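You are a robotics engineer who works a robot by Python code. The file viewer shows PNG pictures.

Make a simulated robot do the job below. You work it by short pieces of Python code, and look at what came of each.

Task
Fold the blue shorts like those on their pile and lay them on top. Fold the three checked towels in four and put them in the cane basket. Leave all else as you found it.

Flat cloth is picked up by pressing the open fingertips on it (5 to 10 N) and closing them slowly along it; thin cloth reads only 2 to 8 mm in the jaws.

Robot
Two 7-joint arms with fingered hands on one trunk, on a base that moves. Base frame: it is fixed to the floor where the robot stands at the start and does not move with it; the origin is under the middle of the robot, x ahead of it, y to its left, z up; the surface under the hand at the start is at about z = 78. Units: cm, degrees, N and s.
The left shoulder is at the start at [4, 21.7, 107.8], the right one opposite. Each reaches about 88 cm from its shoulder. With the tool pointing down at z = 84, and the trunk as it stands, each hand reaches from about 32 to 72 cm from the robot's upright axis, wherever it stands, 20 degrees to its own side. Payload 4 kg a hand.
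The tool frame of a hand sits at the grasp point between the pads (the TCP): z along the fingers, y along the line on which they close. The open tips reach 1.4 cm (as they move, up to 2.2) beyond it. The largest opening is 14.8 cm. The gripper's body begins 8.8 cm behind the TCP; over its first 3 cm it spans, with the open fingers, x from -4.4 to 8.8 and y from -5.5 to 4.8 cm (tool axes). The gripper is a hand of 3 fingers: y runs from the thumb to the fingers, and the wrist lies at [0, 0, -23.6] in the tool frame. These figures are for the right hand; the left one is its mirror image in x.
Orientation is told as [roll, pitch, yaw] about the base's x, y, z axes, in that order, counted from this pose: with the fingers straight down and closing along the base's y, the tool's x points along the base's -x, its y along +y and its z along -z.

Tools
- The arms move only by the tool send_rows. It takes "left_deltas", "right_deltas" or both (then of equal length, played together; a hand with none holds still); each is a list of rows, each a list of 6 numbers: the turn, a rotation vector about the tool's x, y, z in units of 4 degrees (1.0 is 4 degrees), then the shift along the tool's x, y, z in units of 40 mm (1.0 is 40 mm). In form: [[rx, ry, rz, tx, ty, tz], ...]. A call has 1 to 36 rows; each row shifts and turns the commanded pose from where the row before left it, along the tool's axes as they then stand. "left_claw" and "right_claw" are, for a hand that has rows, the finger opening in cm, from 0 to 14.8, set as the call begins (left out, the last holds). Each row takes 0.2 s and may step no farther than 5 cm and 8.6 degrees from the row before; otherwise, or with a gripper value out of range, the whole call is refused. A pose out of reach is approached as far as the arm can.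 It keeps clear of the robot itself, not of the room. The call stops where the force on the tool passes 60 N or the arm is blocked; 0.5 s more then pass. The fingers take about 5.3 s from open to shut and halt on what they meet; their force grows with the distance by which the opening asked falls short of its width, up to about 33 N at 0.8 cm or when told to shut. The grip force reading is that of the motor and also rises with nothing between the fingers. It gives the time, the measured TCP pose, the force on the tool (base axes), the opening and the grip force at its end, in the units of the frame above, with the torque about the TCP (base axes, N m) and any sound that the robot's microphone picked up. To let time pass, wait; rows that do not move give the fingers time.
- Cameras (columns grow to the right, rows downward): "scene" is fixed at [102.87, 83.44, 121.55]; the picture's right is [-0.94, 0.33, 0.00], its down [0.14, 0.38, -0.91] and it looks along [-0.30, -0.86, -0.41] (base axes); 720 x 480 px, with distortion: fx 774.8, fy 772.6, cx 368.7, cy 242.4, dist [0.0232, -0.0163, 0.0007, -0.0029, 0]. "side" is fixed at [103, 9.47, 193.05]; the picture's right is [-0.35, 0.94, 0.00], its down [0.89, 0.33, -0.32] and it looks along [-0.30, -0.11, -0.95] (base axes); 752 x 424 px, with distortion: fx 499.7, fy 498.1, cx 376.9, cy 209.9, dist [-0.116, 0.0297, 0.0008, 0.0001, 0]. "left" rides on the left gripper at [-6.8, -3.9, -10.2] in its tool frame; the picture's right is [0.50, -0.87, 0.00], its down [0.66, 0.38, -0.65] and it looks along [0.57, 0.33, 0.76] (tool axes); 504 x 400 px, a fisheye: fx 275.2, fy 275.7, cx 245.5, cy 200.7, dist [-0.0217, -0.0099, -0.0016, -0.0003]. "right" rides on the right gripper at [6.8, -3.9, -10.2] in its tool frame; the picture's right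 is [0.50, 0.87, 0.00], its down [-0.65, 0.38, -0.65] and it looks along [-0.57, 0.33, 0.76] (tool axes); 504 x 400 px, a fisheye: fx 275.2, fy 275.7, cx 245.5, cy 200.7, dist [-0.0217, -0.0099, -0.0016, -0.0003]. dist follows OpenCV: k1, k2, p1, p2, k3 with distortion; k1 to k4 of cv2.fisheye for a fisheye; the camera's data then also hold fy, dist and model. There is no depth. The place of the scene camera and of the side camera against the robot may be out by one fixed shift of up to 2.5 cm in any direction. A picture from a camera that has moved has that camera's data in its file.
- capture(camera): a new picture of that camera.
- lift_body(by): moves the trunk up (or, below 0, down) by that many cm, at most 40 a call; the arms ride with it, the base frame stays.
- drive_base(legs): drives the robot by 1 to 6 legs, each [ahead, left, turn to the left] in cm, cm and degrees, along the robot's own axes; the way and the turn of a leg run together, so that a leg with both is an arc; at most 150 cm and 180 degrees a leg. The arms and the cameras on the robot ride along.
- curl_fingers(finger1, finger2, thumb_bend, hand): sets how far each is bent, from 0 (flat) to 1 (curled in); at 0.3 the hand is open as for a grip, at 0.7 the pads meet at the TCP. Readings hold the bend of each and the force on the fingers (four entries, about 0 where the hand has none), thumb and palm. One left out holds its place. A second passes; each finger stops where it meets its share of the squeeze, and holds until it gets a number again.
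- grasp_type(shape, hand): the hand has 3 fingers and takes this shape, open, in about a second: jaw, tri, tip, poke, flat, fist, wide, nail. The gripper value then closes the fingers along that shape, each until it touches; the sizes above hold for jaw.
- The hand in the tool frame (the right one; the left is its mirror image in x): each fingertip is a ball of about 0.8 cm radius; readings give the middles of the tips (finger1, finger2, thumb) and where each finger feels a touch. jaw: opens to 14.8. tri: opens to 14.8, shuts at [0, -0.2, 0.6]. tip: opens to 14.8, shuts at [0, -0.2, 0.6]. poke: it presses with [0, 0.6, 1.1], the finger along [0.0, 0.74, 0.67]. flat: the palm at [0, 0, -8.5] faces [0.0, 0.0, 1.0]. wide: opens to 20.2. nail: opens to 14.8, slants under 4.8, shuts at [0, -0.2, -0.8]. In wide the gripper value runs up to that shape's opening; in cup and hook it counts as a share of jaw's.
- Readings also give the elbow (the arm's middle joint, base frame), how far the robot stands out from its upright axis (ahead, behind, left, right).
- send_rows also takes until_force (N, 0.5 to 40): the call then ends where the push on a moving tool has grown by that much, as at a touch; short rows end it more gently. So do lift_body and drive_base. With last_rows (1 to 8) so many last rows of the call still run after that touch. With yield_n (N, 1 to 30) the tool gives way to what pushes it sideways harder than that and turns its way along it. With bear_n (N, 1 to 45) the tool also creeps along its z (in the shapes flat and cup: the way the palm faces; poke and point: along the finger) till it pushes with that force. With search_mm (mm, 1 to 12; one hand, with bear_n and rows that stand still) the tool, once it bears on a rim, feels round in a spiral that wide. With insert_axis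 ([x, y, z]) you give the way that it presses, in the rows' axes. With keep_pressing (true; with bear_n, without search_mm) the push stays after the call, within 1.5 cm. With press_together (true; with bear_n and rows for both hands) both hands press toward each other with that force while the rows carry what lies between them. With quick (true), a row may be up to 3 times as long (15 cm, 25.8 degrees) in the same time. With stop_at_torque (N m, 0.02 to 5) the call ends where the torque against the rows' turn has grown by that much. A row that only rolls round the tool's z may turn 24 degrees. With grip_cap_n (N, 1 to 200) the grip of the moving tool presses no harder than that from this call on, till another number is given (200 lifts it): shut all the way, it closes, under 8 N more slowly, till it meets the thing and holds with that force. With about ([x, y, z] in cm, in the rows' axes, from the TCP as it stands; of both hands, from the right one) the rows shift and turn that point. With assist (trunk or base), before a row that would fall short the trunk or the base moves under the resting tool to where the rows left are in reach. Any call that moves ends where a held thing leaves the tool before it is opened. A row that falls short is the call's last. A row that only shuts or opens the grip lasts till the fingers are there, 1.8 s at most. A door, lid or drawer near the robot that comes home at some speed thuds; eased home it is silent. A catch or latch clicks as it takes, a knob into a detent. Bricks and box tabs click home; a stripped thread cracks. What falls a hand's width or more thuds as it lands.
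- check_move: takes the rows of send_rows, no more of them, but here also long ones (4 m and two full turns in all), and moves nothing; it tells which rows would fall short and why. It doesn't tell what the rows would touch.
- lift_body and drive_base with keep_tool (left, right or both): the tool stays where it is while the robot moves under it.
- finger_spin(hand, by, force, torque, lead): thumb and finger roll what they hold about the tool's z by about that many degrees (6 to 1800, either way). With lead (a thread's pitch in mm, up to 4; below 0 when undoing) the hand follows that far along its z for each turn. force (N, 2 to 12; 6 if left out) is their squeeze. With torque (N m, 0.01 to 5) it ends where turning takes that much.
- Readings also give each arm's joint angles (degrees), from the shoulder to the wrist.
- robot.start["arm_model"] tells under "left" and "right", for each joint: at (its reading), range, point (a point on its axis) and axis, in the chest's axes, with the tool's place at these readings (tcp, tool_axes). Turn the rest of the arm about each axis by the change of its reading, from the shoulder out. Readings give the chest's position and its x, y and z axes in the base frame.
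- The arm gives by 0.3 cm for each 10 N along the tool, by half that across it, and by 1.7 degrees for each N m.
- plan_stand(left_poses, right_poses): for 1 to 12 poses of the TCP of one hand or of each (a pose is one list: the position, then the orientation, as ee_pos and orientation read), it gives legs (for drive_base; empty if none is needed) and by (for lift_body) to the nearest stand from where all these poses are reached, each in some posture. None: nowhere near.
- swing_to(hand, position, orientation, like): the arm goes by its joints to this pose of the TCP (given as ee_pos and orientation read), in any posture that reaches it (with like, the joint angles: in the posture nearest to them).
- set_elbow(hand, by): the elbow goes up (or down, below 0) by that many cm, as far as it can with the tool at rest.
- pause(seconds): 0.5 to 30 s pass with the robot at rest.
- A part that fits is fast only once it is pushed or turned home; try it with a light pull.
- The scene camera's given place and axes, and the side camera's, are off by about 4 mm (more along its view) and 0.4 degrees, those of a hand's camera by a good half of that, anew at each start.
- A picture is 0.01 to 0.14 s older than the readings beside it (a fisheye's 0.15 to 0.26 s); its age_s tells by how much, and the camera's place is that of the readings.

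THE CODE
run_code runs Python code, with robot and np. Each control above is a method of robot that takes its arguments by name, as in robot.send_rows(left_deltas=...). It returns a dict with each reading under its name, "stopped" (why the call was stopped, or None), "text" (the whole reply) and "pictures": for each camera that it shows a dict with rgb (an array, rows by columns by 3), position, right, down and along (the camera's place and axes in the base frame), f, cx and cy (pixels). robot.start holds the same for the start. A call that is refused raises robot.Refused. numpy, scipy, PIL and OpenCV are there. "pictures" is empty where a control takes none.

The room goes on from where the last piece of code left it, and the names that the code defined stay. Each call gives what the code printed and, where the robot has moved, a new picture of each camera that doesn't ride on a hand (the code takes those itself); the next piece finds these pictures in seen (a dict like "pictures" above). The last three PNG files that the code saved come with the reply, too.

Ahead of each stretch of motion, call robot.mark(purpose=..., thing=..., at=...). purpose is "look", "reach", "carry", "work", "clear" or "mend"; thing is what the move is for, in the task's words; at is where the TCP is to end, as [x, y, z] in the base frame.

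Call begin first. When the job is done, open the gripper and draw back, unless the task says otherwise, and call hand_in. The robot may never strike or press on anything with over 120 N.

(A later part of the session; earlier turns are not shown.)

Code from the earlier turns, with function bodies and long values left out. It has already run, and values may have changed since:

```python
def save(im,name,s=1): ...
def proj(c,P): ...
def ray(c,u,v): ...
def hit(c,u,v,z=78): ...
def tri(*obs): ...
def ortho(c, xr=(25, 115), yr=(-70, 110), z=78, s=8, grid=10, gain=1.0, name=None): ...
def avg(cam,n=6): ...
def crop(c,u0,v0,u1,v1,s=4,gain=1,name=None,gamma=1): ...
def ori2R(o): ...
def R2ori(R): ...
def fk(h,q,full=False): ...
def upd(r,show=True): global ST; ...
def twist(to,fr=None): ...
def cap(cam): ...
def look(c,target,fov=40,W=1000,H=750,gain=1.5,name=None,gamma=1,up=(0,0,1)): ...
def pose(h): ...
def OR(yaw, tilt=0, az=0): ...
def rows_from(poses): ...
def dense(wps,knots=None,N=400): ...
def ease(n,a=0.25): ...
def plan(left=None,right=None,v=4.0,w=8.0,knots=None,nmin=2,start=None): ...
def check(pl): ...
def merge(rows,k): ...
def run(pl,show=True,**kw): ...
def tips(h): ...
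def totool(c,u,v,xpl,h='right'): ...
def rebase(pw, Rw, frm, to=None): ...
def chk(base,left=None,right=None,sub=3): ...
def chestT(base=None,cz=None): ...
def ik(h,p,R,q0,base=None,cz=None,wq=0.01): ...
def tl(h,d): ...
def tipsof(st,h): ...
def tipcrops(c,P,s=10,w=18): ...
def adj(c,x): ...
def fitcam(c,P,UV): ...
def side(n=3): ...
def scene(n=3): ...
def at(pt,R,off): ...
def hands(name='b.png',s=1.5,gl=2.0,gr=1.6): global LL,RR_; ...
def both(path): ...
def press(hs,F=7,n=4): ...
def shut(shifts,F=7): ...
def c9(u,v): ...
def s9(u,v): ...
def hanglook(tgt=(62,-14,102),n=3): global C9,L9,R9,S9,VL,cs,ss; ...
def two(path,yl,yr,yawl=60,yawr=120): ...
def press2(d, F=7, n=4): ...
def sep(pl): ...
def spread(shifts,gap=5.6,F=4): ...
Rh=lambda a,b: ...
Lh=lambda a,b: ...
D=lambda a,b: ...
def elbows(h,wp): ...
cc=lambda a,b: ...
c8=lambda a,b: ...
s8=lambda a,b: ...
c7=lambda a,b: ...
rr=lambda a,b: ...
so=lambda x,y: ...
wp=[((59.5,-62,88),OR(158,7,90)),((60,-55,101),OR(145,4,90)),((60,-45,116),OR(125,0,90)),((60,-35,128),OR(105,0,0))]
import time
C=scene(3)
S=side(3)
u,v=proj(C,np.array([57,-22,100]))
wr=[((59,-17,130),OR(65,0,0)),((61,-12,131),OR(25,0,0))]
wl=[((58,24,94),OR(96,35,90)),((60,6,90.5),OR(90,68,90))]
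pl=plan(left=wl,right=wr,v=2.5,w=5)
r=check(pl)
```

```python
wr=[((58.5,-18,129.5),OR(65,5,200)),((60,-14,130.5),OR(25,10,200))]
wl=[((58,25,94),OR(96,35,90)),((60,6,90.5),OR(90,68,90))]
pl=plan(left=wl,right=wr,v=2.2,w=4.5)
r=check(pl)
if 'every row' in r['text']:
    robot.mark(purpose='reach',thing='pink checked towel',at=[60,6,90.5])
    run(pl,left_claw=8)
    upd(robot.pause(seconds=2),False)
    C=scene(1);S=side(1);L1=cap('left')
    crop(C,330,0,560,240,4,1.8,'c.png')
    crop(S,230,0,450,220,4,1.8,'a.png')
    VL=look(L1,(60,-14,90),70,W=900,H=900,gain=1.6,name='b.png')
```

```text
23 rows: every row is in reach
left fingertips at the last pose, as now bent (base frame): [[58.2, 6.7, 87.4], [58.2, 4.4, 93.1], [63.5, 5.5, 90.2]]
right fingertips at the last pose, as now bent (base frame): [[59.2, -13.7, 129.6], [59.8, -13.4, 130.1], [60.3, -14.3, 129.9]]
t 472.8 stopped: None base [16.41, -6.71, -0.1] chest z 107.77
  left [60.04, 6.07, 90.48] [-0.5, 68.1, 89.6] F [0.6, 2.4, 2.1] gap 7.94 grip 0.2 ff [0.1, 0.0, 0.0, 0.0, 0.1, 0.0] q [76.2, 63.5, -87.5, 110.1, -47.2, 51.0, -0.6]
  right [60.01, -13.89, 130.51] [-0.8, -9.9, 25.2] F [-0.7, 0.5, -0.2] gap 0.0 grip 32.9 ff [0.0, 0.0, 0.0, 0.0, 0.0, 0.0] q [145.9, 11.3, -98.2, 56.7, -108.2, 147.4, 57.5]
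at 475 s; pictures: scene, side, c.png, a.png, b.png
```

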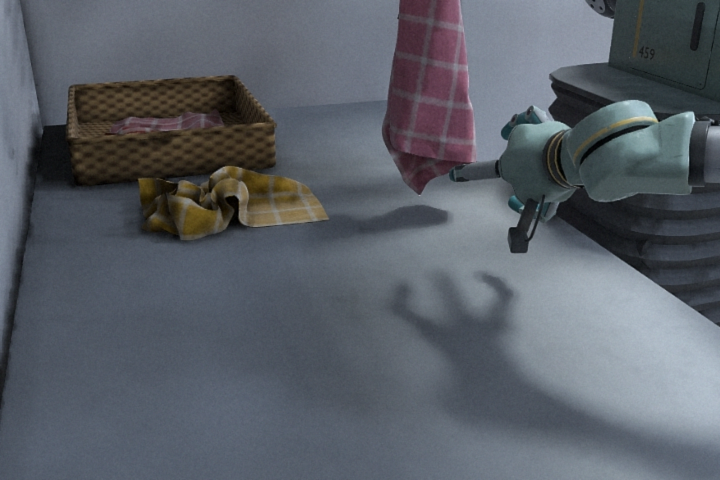

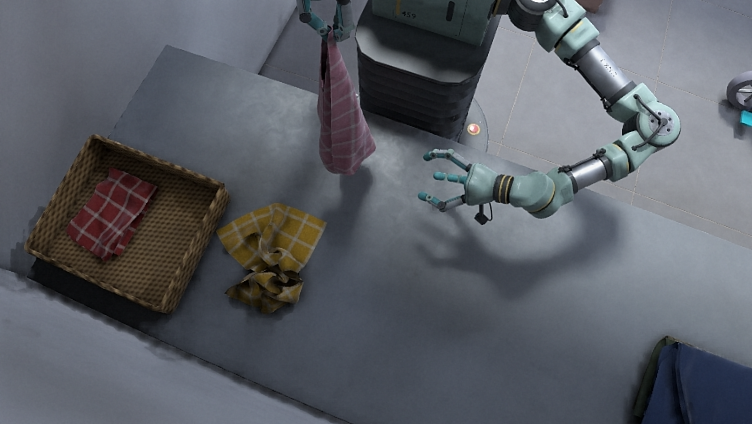

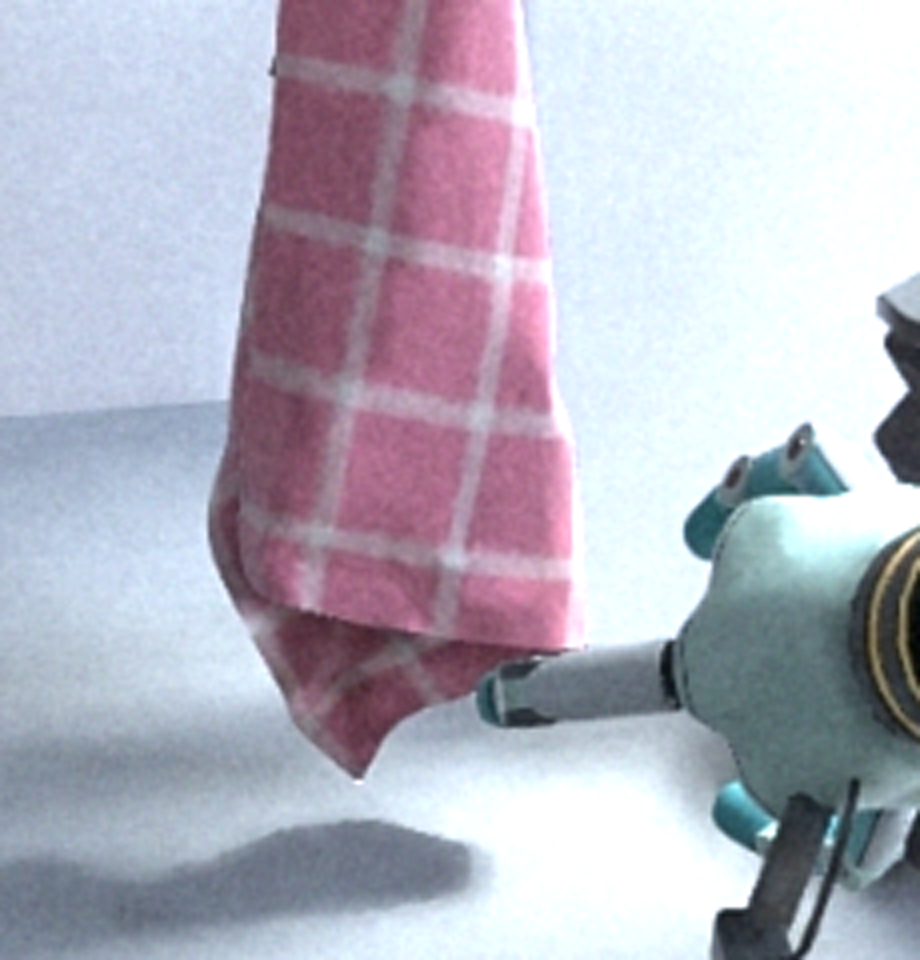

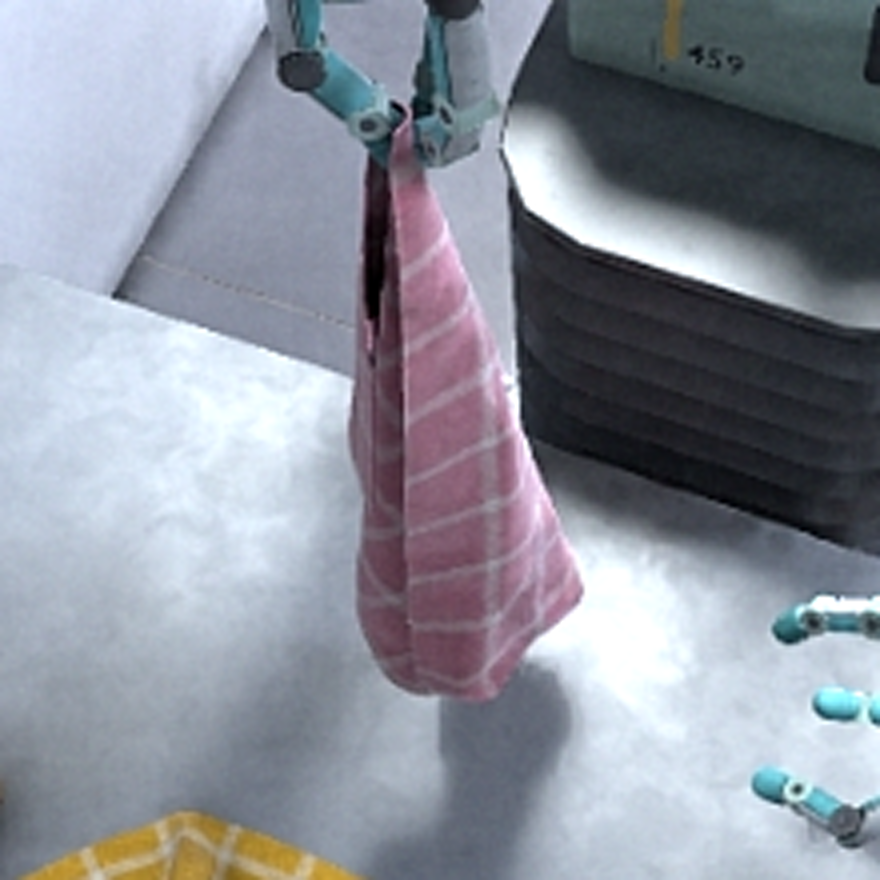

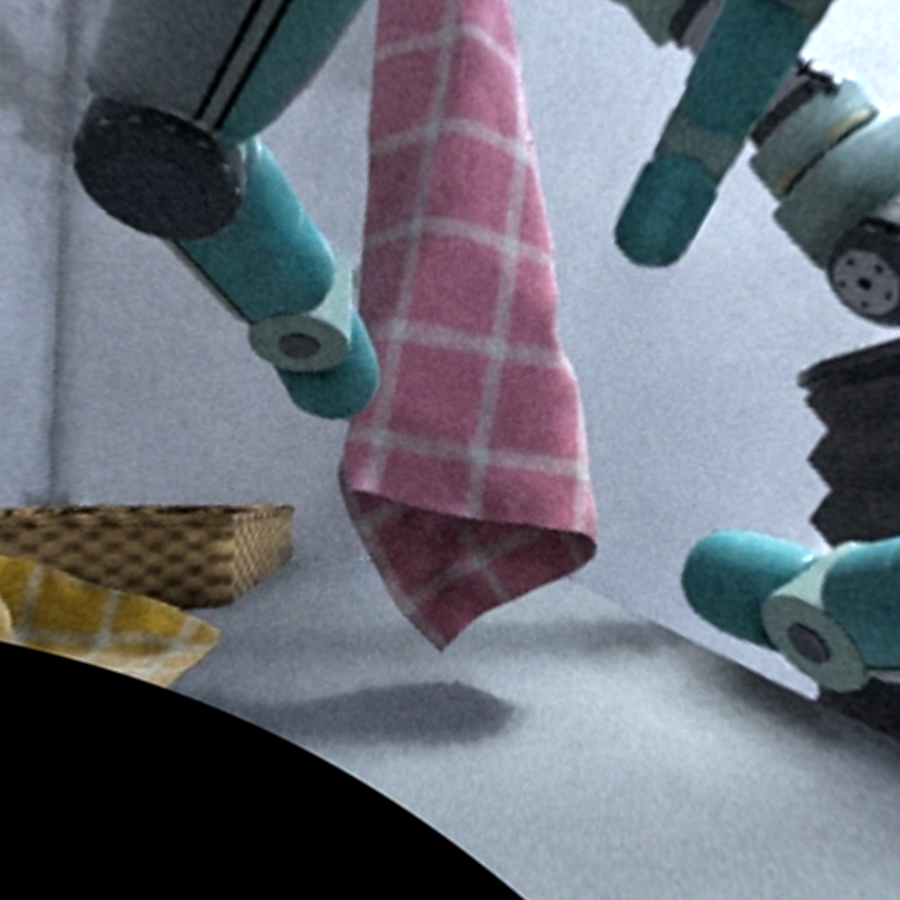

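```python
C=scene(2);S=side(2);L1=avg('left',2);R1=avg('right',2)
crop(C,365,90,495,210,8,1.8,'c.png')
crop(S,300,90,395,190,10,1.8,'a.png')
VL=look(L1,(62,-12,88),45,W=900,H=900,gain=1.7);VR=look(R1,(61,-12,90),45,W=700,H=900,gain=1.7,up=(1,0,0))
save(np.hstack([VL['rgb'],VR['rgb']]),'b.png');print(R1['position'],L1['position'])
```

```text
[ 53.97 -20.92 139.43] [63.89 18.15 87.95]
at 475 s; pictures: c.png, a.png, b.png
```

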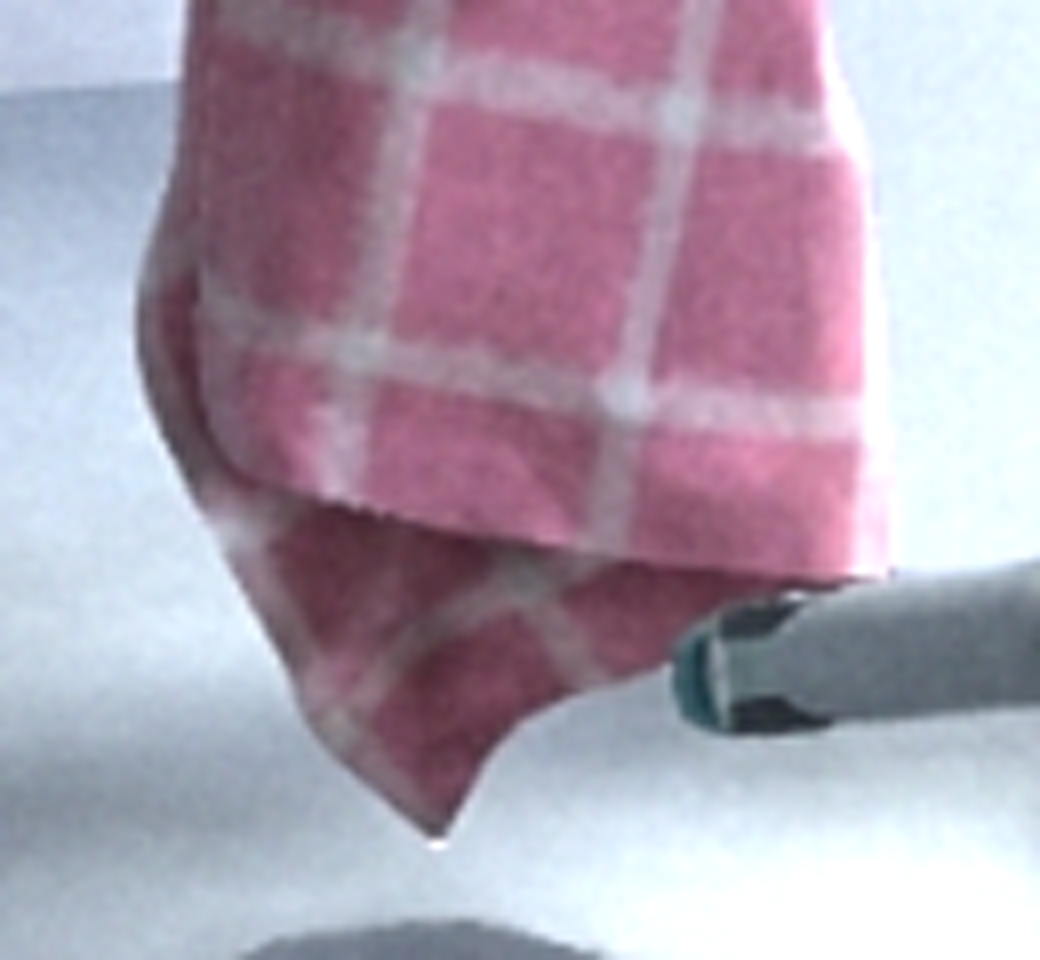

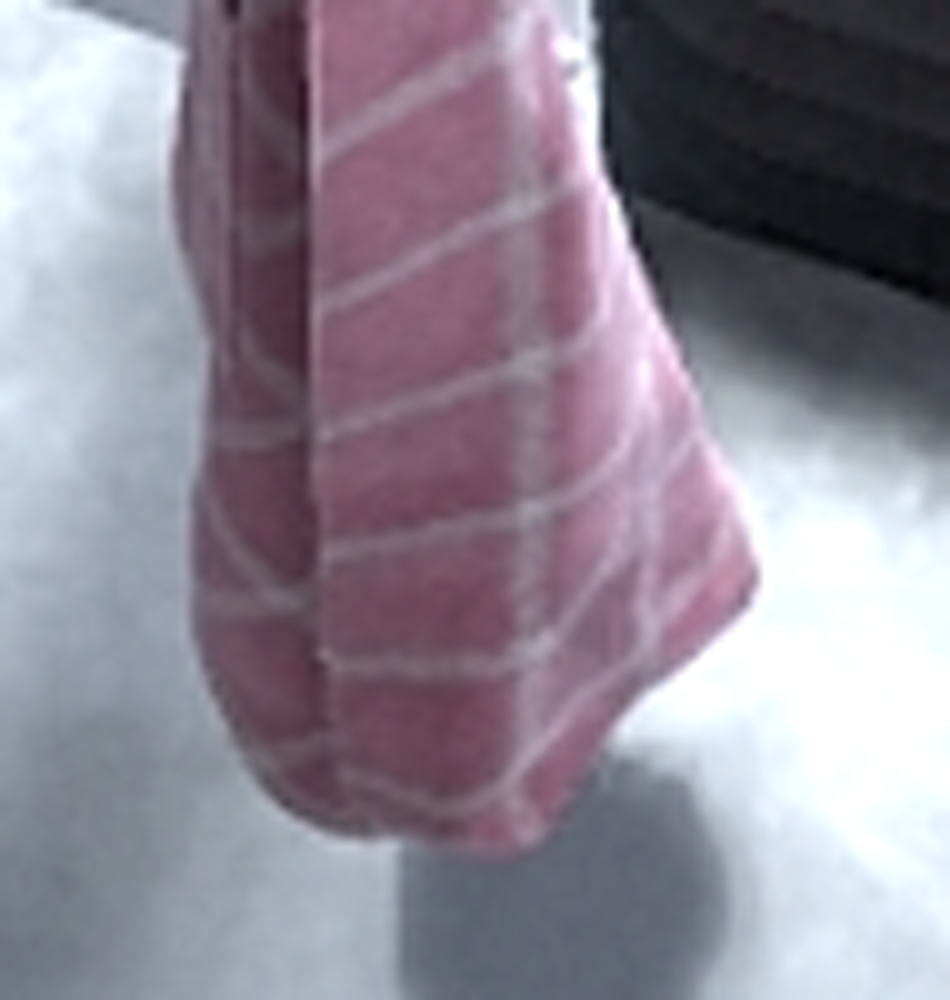

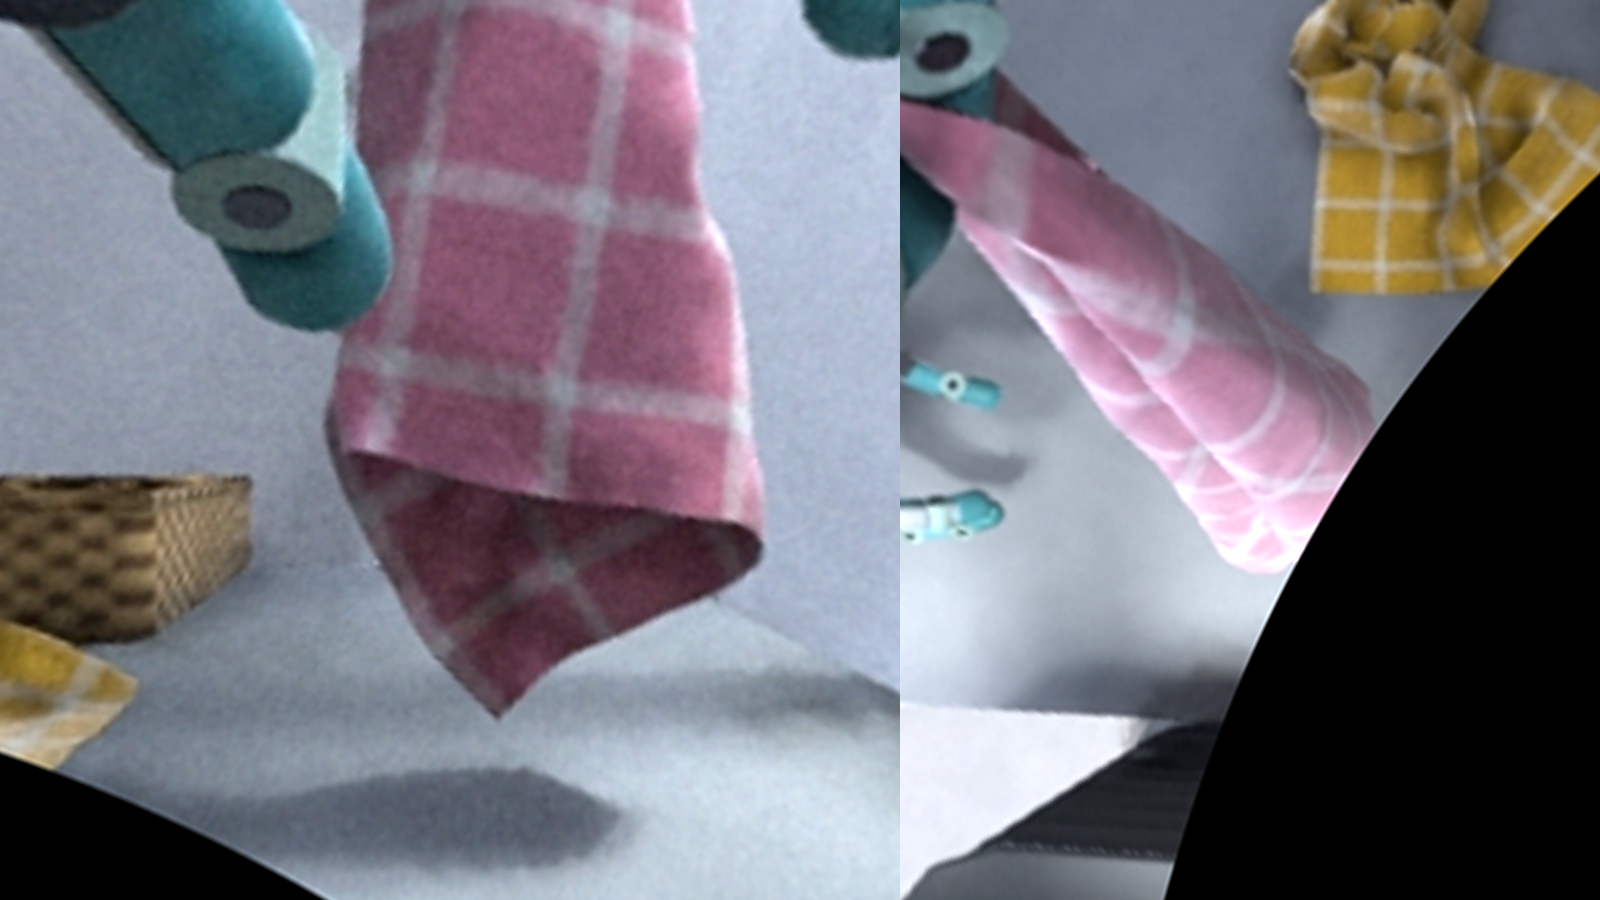

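```python
c8=lambda a,b:(C,365+(a+.5)/8-.5,90+(b+.5)/8-.5)
s10=lambda a,b:(S,300+(a+.5)/10-.5,90+(b+.5)/10-.5)
vl=lambda a,b:(VL,a,b)
print('cross1',tri(c8(360,350),s10(500,795),vl(385,370)))
print('cross1 up',tri(c8(420,72),s10(535,655),vl(420,180)))
print('cross2',tri(c8(625,398),s10(650,650),vl(560,392)))
print('edge1',tri(c8(338,495),s10(510,850),vl(372,450)))
print('stripe at long edge',tri(c8(205,305),s10(335,775)))
print('stripe2 at long edge',tri(c8(205,25),s10(328,662)))
print('corner',tri(c8(235,470),s10(360,822)))
print('bottom tip',tri(c8(438,838),vl(498,718)))
print('bottom cross',tri(c8(525,585),vl(555,572)))
print('body left',tri(c8(140,320),s10(270,790)))
print('right fold',tri(c8(885,575),s10(757,590),vl(762,535)))
```

```text
cross1 (array([ 64.09, -11.54,  90.2 ]), [0.284268193861466, 0.522955364116965, 0.28798857270000777])
cross1 up (array([ 63.07, -11.03,  95.22]), [0.062261636316938686, 0.17476232243122153, 0.20633739282944127])
cross2 (array([59.58, -9.82, 89.49]), [0.12850473797602258, 0.2622138917659974, 0.30389345248294153])
edge1 (array([ 64.47, -11.28,  87.89]), [0.1341211889864486, 0.46138203953105406, 0.33070052012594336])
stripe at long edge (array([ 65.44, -15.1 ,  90.35]), [0.09425432858046445, 0.09425432858044137])
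stripe2 at long edge (array([ 65.22, -15.1 ,  95.37]), [0.19277387859130854, 0.19277387859131048])
corner (array([ 65.08, -14.81,  87.36]), [0.2249033869409805, 0.2249033869409864])
bottom tip (array([ 60.26, -15.84,  79.55]), [0.04009094622723288, 0.04009094622723916])
bottom cross (array([ 58.36, -16.53,  84.05]), [0.037547198306390576, 0.03754719830639566])
body left (array([ 66.11, -16.47,  89.79]), [0.06427395121568658, 0.06427395121569808])
right fold (array([55.15, -8.56, 85.94]), [0.3792421142094626, 0.8124776952202082, 0.7321630659323608])
at 475 s; pictures: none, as the robot has not moved
```

```python
wr=[((60,-13,132.5),OR(68,16,220)),((60,-12,134.5),OR(110,22,235))]
pl=plan(right=wr,v=1.0,w=4.5)
r=check(pl)
if 'every row' in r['text']:
    robot.mark(purpose='work',thing='pink checked towel',at=[60,-12,134.5])
    run(pl)
    upd(robot.pause(seconds=1.5),False)
    C=scene(1);S=side(1);L1=cap('left')
    crop(C,375,60,505,200,7,1.8,'c.png')
    crop(S,290,70,395,180,9,1.8,'a.png')
    VL=look(L1,(61,-10,90),50,W=900,H=900,gain=1.7,name='b.png')
```

```text
23 rows: every row is in reach
right fingertips at the last pose, as now bent (base frame): [[60.0, -12.6, 133.5], [59.6, -12.0, 134.0], [60.6, -11.6, 134.0]]
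t 479.9 stopped: None base [16.41, -6.71, -0.1] chest z 107.77
  left [60.04, 6.09, 90.48] [-0.5, 68.1, 89.7] F [0.5, 2.5, 1.9] gap 7.94 grip 0.0 ff [0.0, 0.1, 0.0, 0.1, 0.1, 0.0] q [76.2, 63.5, -87.4, 110.1, -47.1, 51.0, -0.6]
  right [60.02, -12.02, 134.49] [-18.3, -12.3, 111.5] F [-0.7, 1.2, 1.0] gap 0.0 grip 33.2 ff [0.0, 0.0, 0.0, 0.0, 0.0, 0.1] q [145.9, 14.2, -92.2, 53.9, -96.9, 134.9, -15.5]
at 481 s; pictures: scene, side, c.png, a.png, b.png
```

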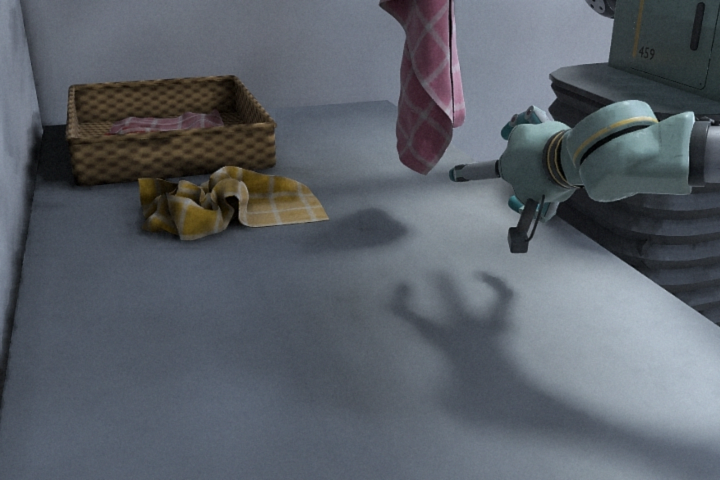

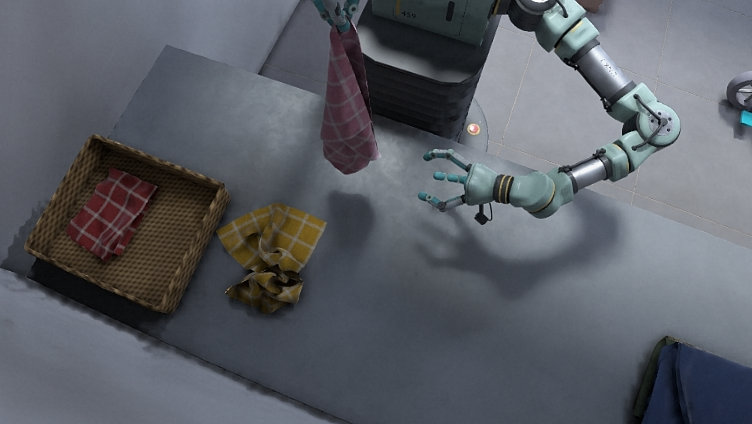

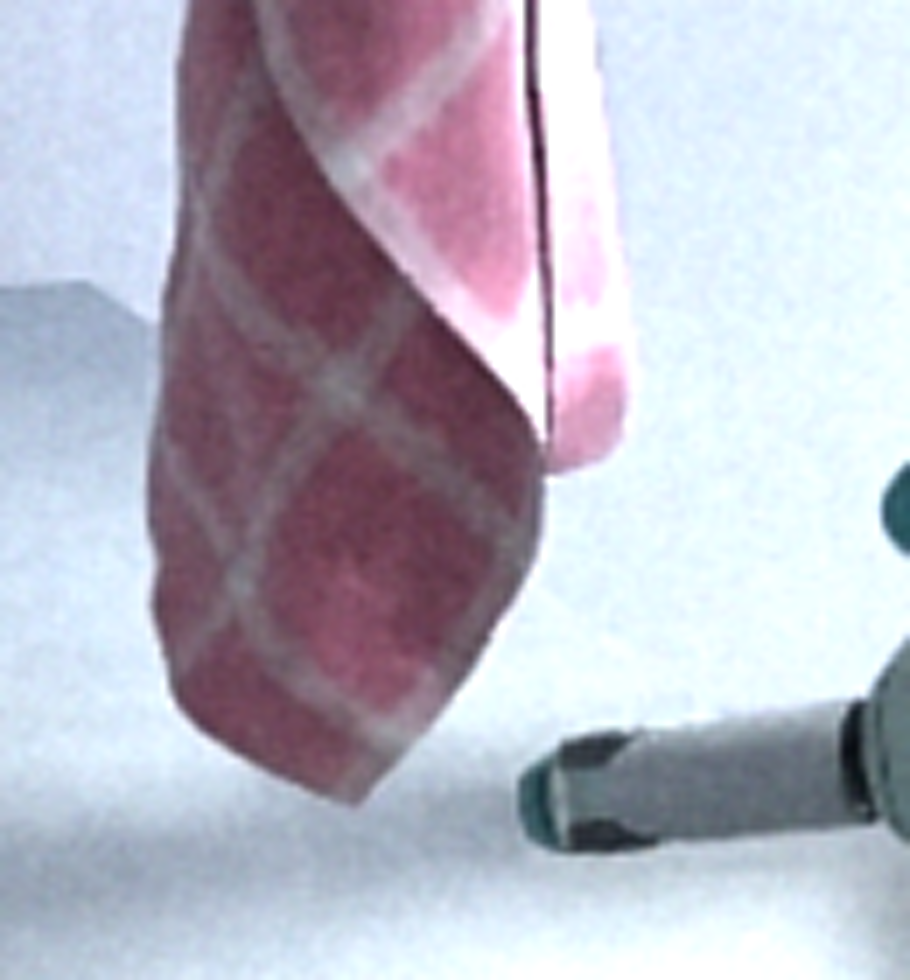

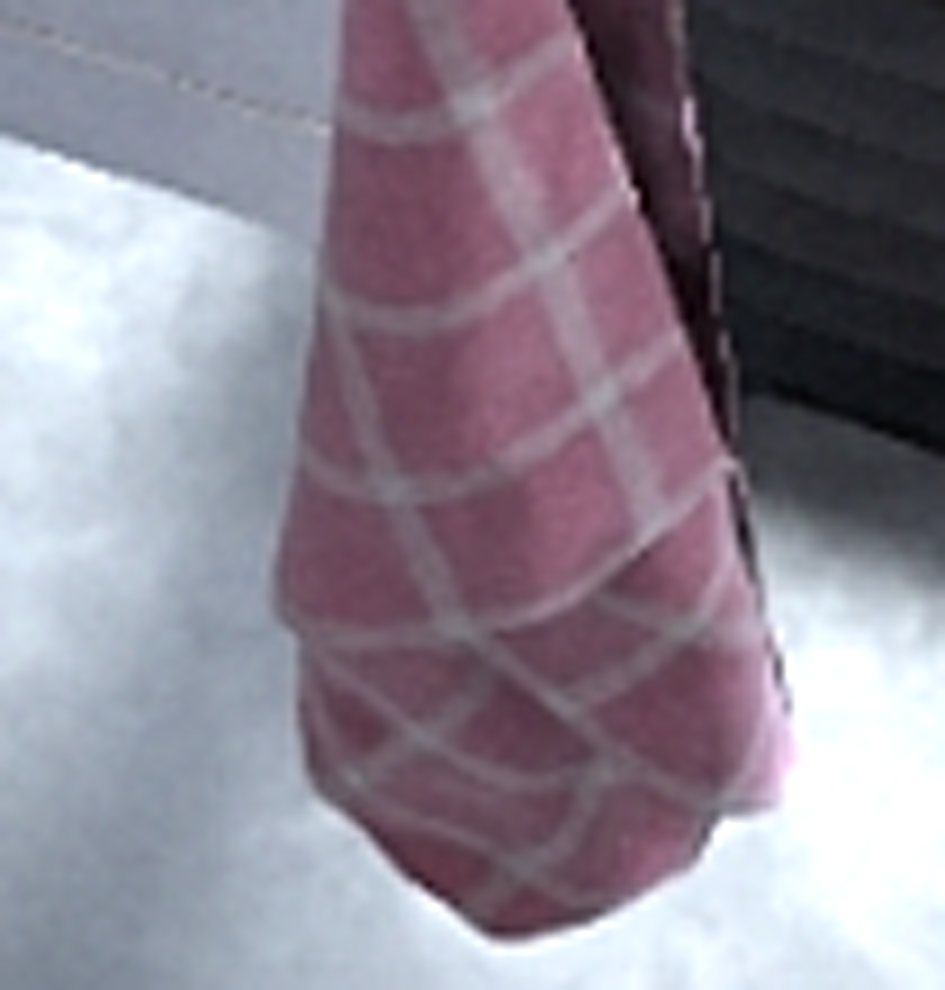

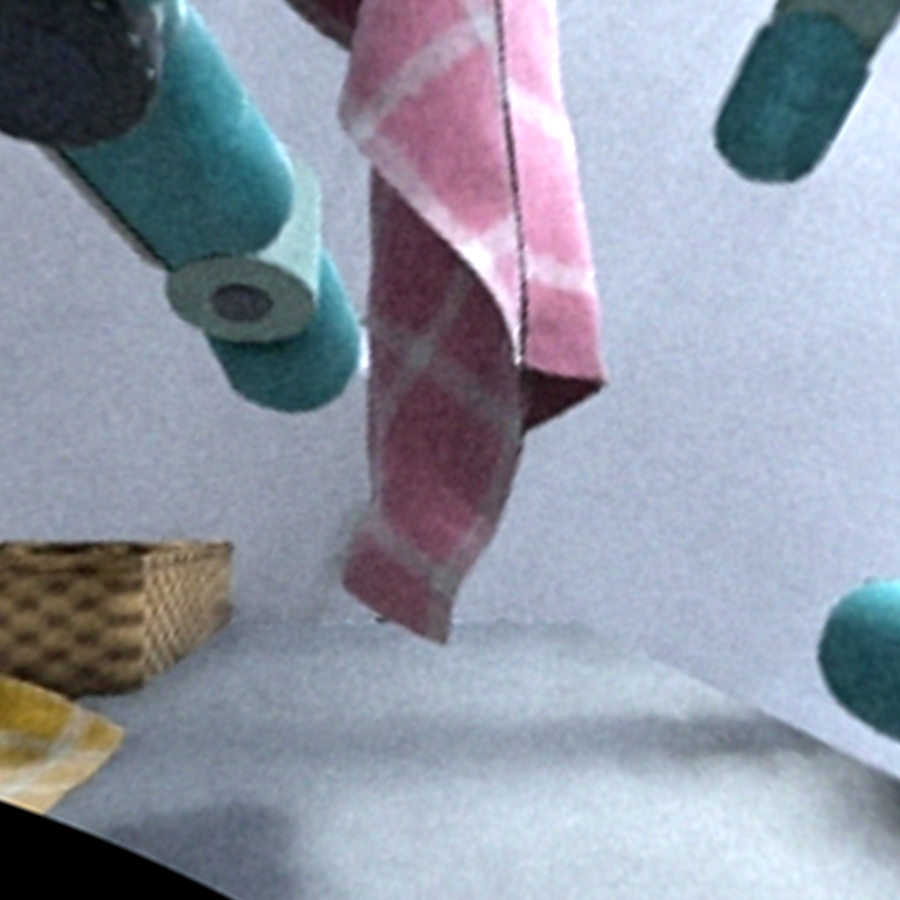

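```python
time.sleep(2.2)
C=scene(2);S=side(2);L1=avg('left',2)
crop(C,375,60,505,200,7,1.8,'c.png')
crop(S,290,70,395,180,9,1.8,'a.png')
VL=look(L1,(61,-10,90),50,W=900,H=900,gain=1.7,name='b.png')
```

```text
at 481 s; pictures: c.png, a.png, b.png
```

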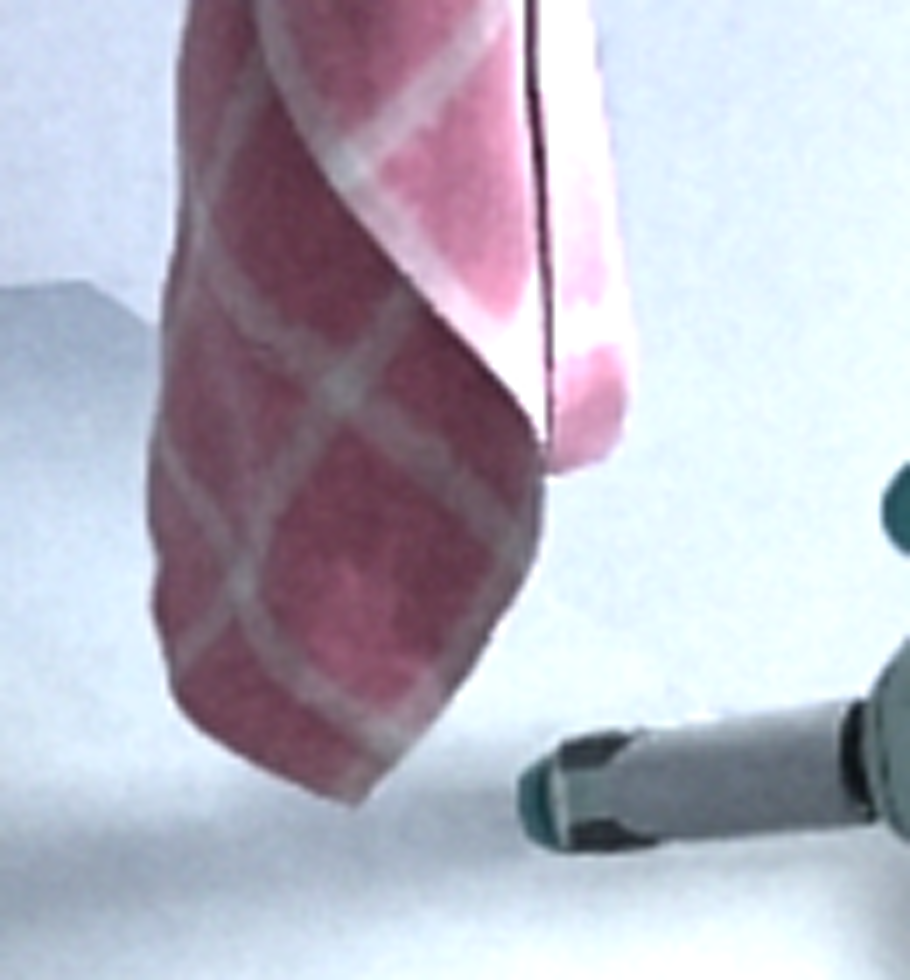

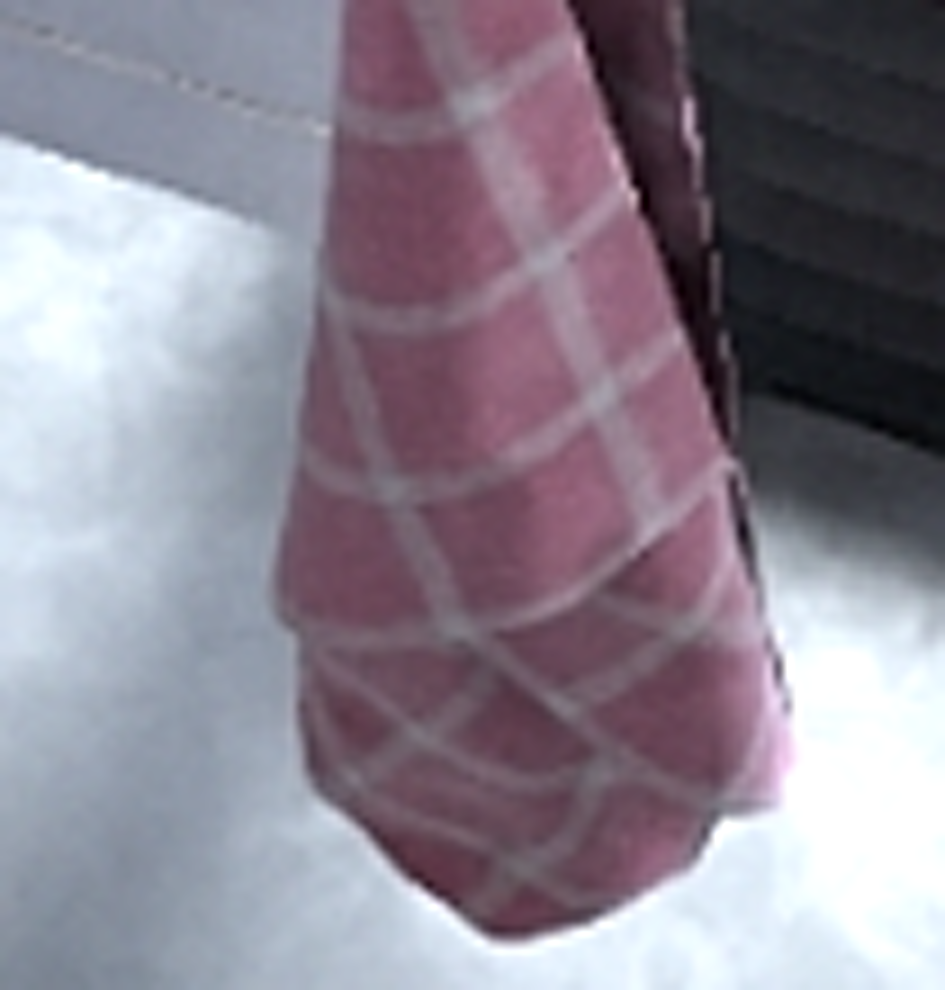

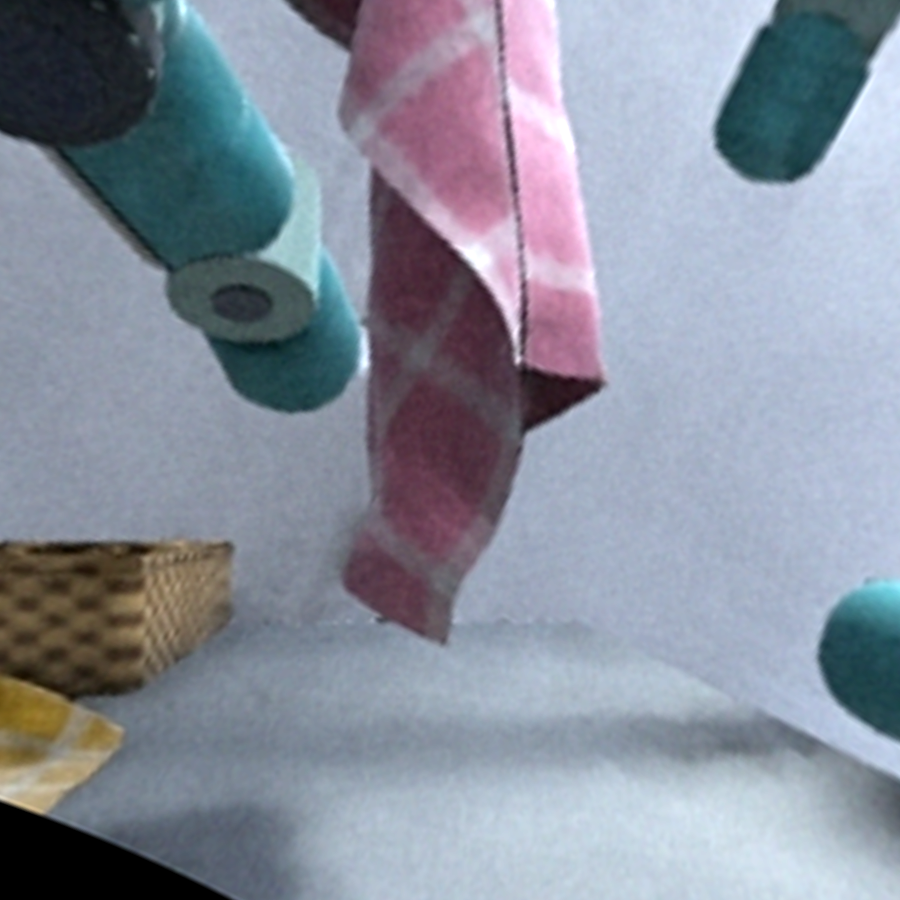

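```python
c7=lambda a,b:(C,375+(a+.5)/7-.5,60+(b+.5)/7-.5)
s9=lambda a,b:(S,290+(a+.5)/9-.5,70+(b+.5)/9-.5)
vl=lambda a,b:(VL,a,b)
print('tip',tri(c7(358,805),vl(445,643)))
print('tip',tri(c7(358,805),vl(445,643),s9(590,920)))
print('cross edge',tri(c7(405,728),vl(445,580),s9(600,895)))
print('cross A',tri(c7(240,585),s9(522,862)))
print('cross B',tri(c7(340,392),vl(420,355),s9(600,772)))
print('cross C',tri(c7(520,535),vl(513,420)))
print('short edge',tri(c7(175,690),vl(343,580),s9(490,935)))
print('Q',tri(c7(550,472),vl(526,370)))
```

```text
tip (array([ 61.02, -11.96,  84.06]), [0.10769427636822283, 0.10769427636822343])
tip (array([ 61.62, -11.26,  84.1 ]), [0.26015821865955624, 0.609417003260227, 0.8556550305164211])
cross edge (array([ 61.4 , -10.73,  85.94]), [0.6849383408421125, 0.39550692292413836, 1.0437344312972494])
cross A (array([ 63.44, -12.61,  88.66]), [0.06359585418856868, 0.06359585418856721])
cross B (array([ 62.05, -10.86,  92.9 ]), [0.17487112318737844, 0.22644278038002738, 0.07880135502925106])
cross C (array([59.55, -8.  , 90.63]), [0.10400570075661603, 0.10400570075661562])
short edge (array([ 64.4 , -13.28,  86.14]), [0.2653688258823077, 0.30629769320835304, 0.2077700425187441])
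Q (array([59.25, -7.48, 91.97]), [0.07462758610894599, 0.07462758610893833])
at 481 s; pictures: none, as the robot has not moved
```

```python
Rg=OR(85,82,115)
wl=[((58.2,-3.5,89.8),OR(86,79,110)),((61.65,-11.2,88.8),Rg)]
p,R=pose('right')
wr=[(p+[0,0,1.8],R),(p+[0,0,2.0],R)]
pl=plan(left=wl,right=wr,v=1.6,w=4)
r=check(pl);elbows('left',wl)
if 'every row' in r['text']:
    robot.mark(purpose='reach',thing='pink checked towel',at=[61.65,-11.2,88.8])
    run(pl,left_claw=5.8)
    C=scene(2);S=side(2);L1=avg('left',2)
    crop(C,375,60,535,220,6,1.8,'c.png')
    crop(S,290,70,420,200,8,1.8,'a.png')
    save(np.clip(L1['rgb']*1.6,0,255).astype(np.uint8),'b.png',2.2);print(tips('left'))
```

```text
19 rows: every row is in reach
left fingertips at the last pose, as now bent (base frame): [[61.5, -11.1, 84.0], [58.2, -13.8, 91.0], [65.8, -10.3, 91.1]]
right fingertips at the last pose, as now bent (base frame): [[60.2, -12.6, 135.5], [59.7, -12.2, 136.1], [60.6, -11.6, 136.1]]
[58.2 -3.5 89.8] err 0.01 elbow [ 42.1  43.9 101.8]
[ 61.6 -11.2  88.8] err 0.00 elbow [48.9 36.6 99.8]
t 485.7 stopped: None base [16.41, -6.71, -0.1] chest z 107.77
  left [61.61, -11.26, 88.79] [-74.1, 59.1, 38.6] F [1.1, 3.0, 0.9] gap 5.65 grip 0.1 ff [0.1, 0.1, 0.1, 0.0, 0.0, 0.1] q [83.8, 39.2, -116.4, 126.5, -35.8, -34.3, 7.1]
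  right [60.01, -11.99, 136.52] [-18.3, -12.3, 111.5] F [-0.1, 0.7, 1.0] gap 0.0 grip 33.2 ff [0.0, 0.1, 0.1, 0.1, 0.0, 0.0] q [148.4, 10.3, -96.8, 44.7, -97.7, 140.6, -24.5]
[[ 61.53 -11.38  85.13]
 [ 59.16 -13.37  90.53]
 [ 64.9  -10.69  90.5 ]]
at 486 s; pictures: scene, side, c.png, a.png, b.png
```

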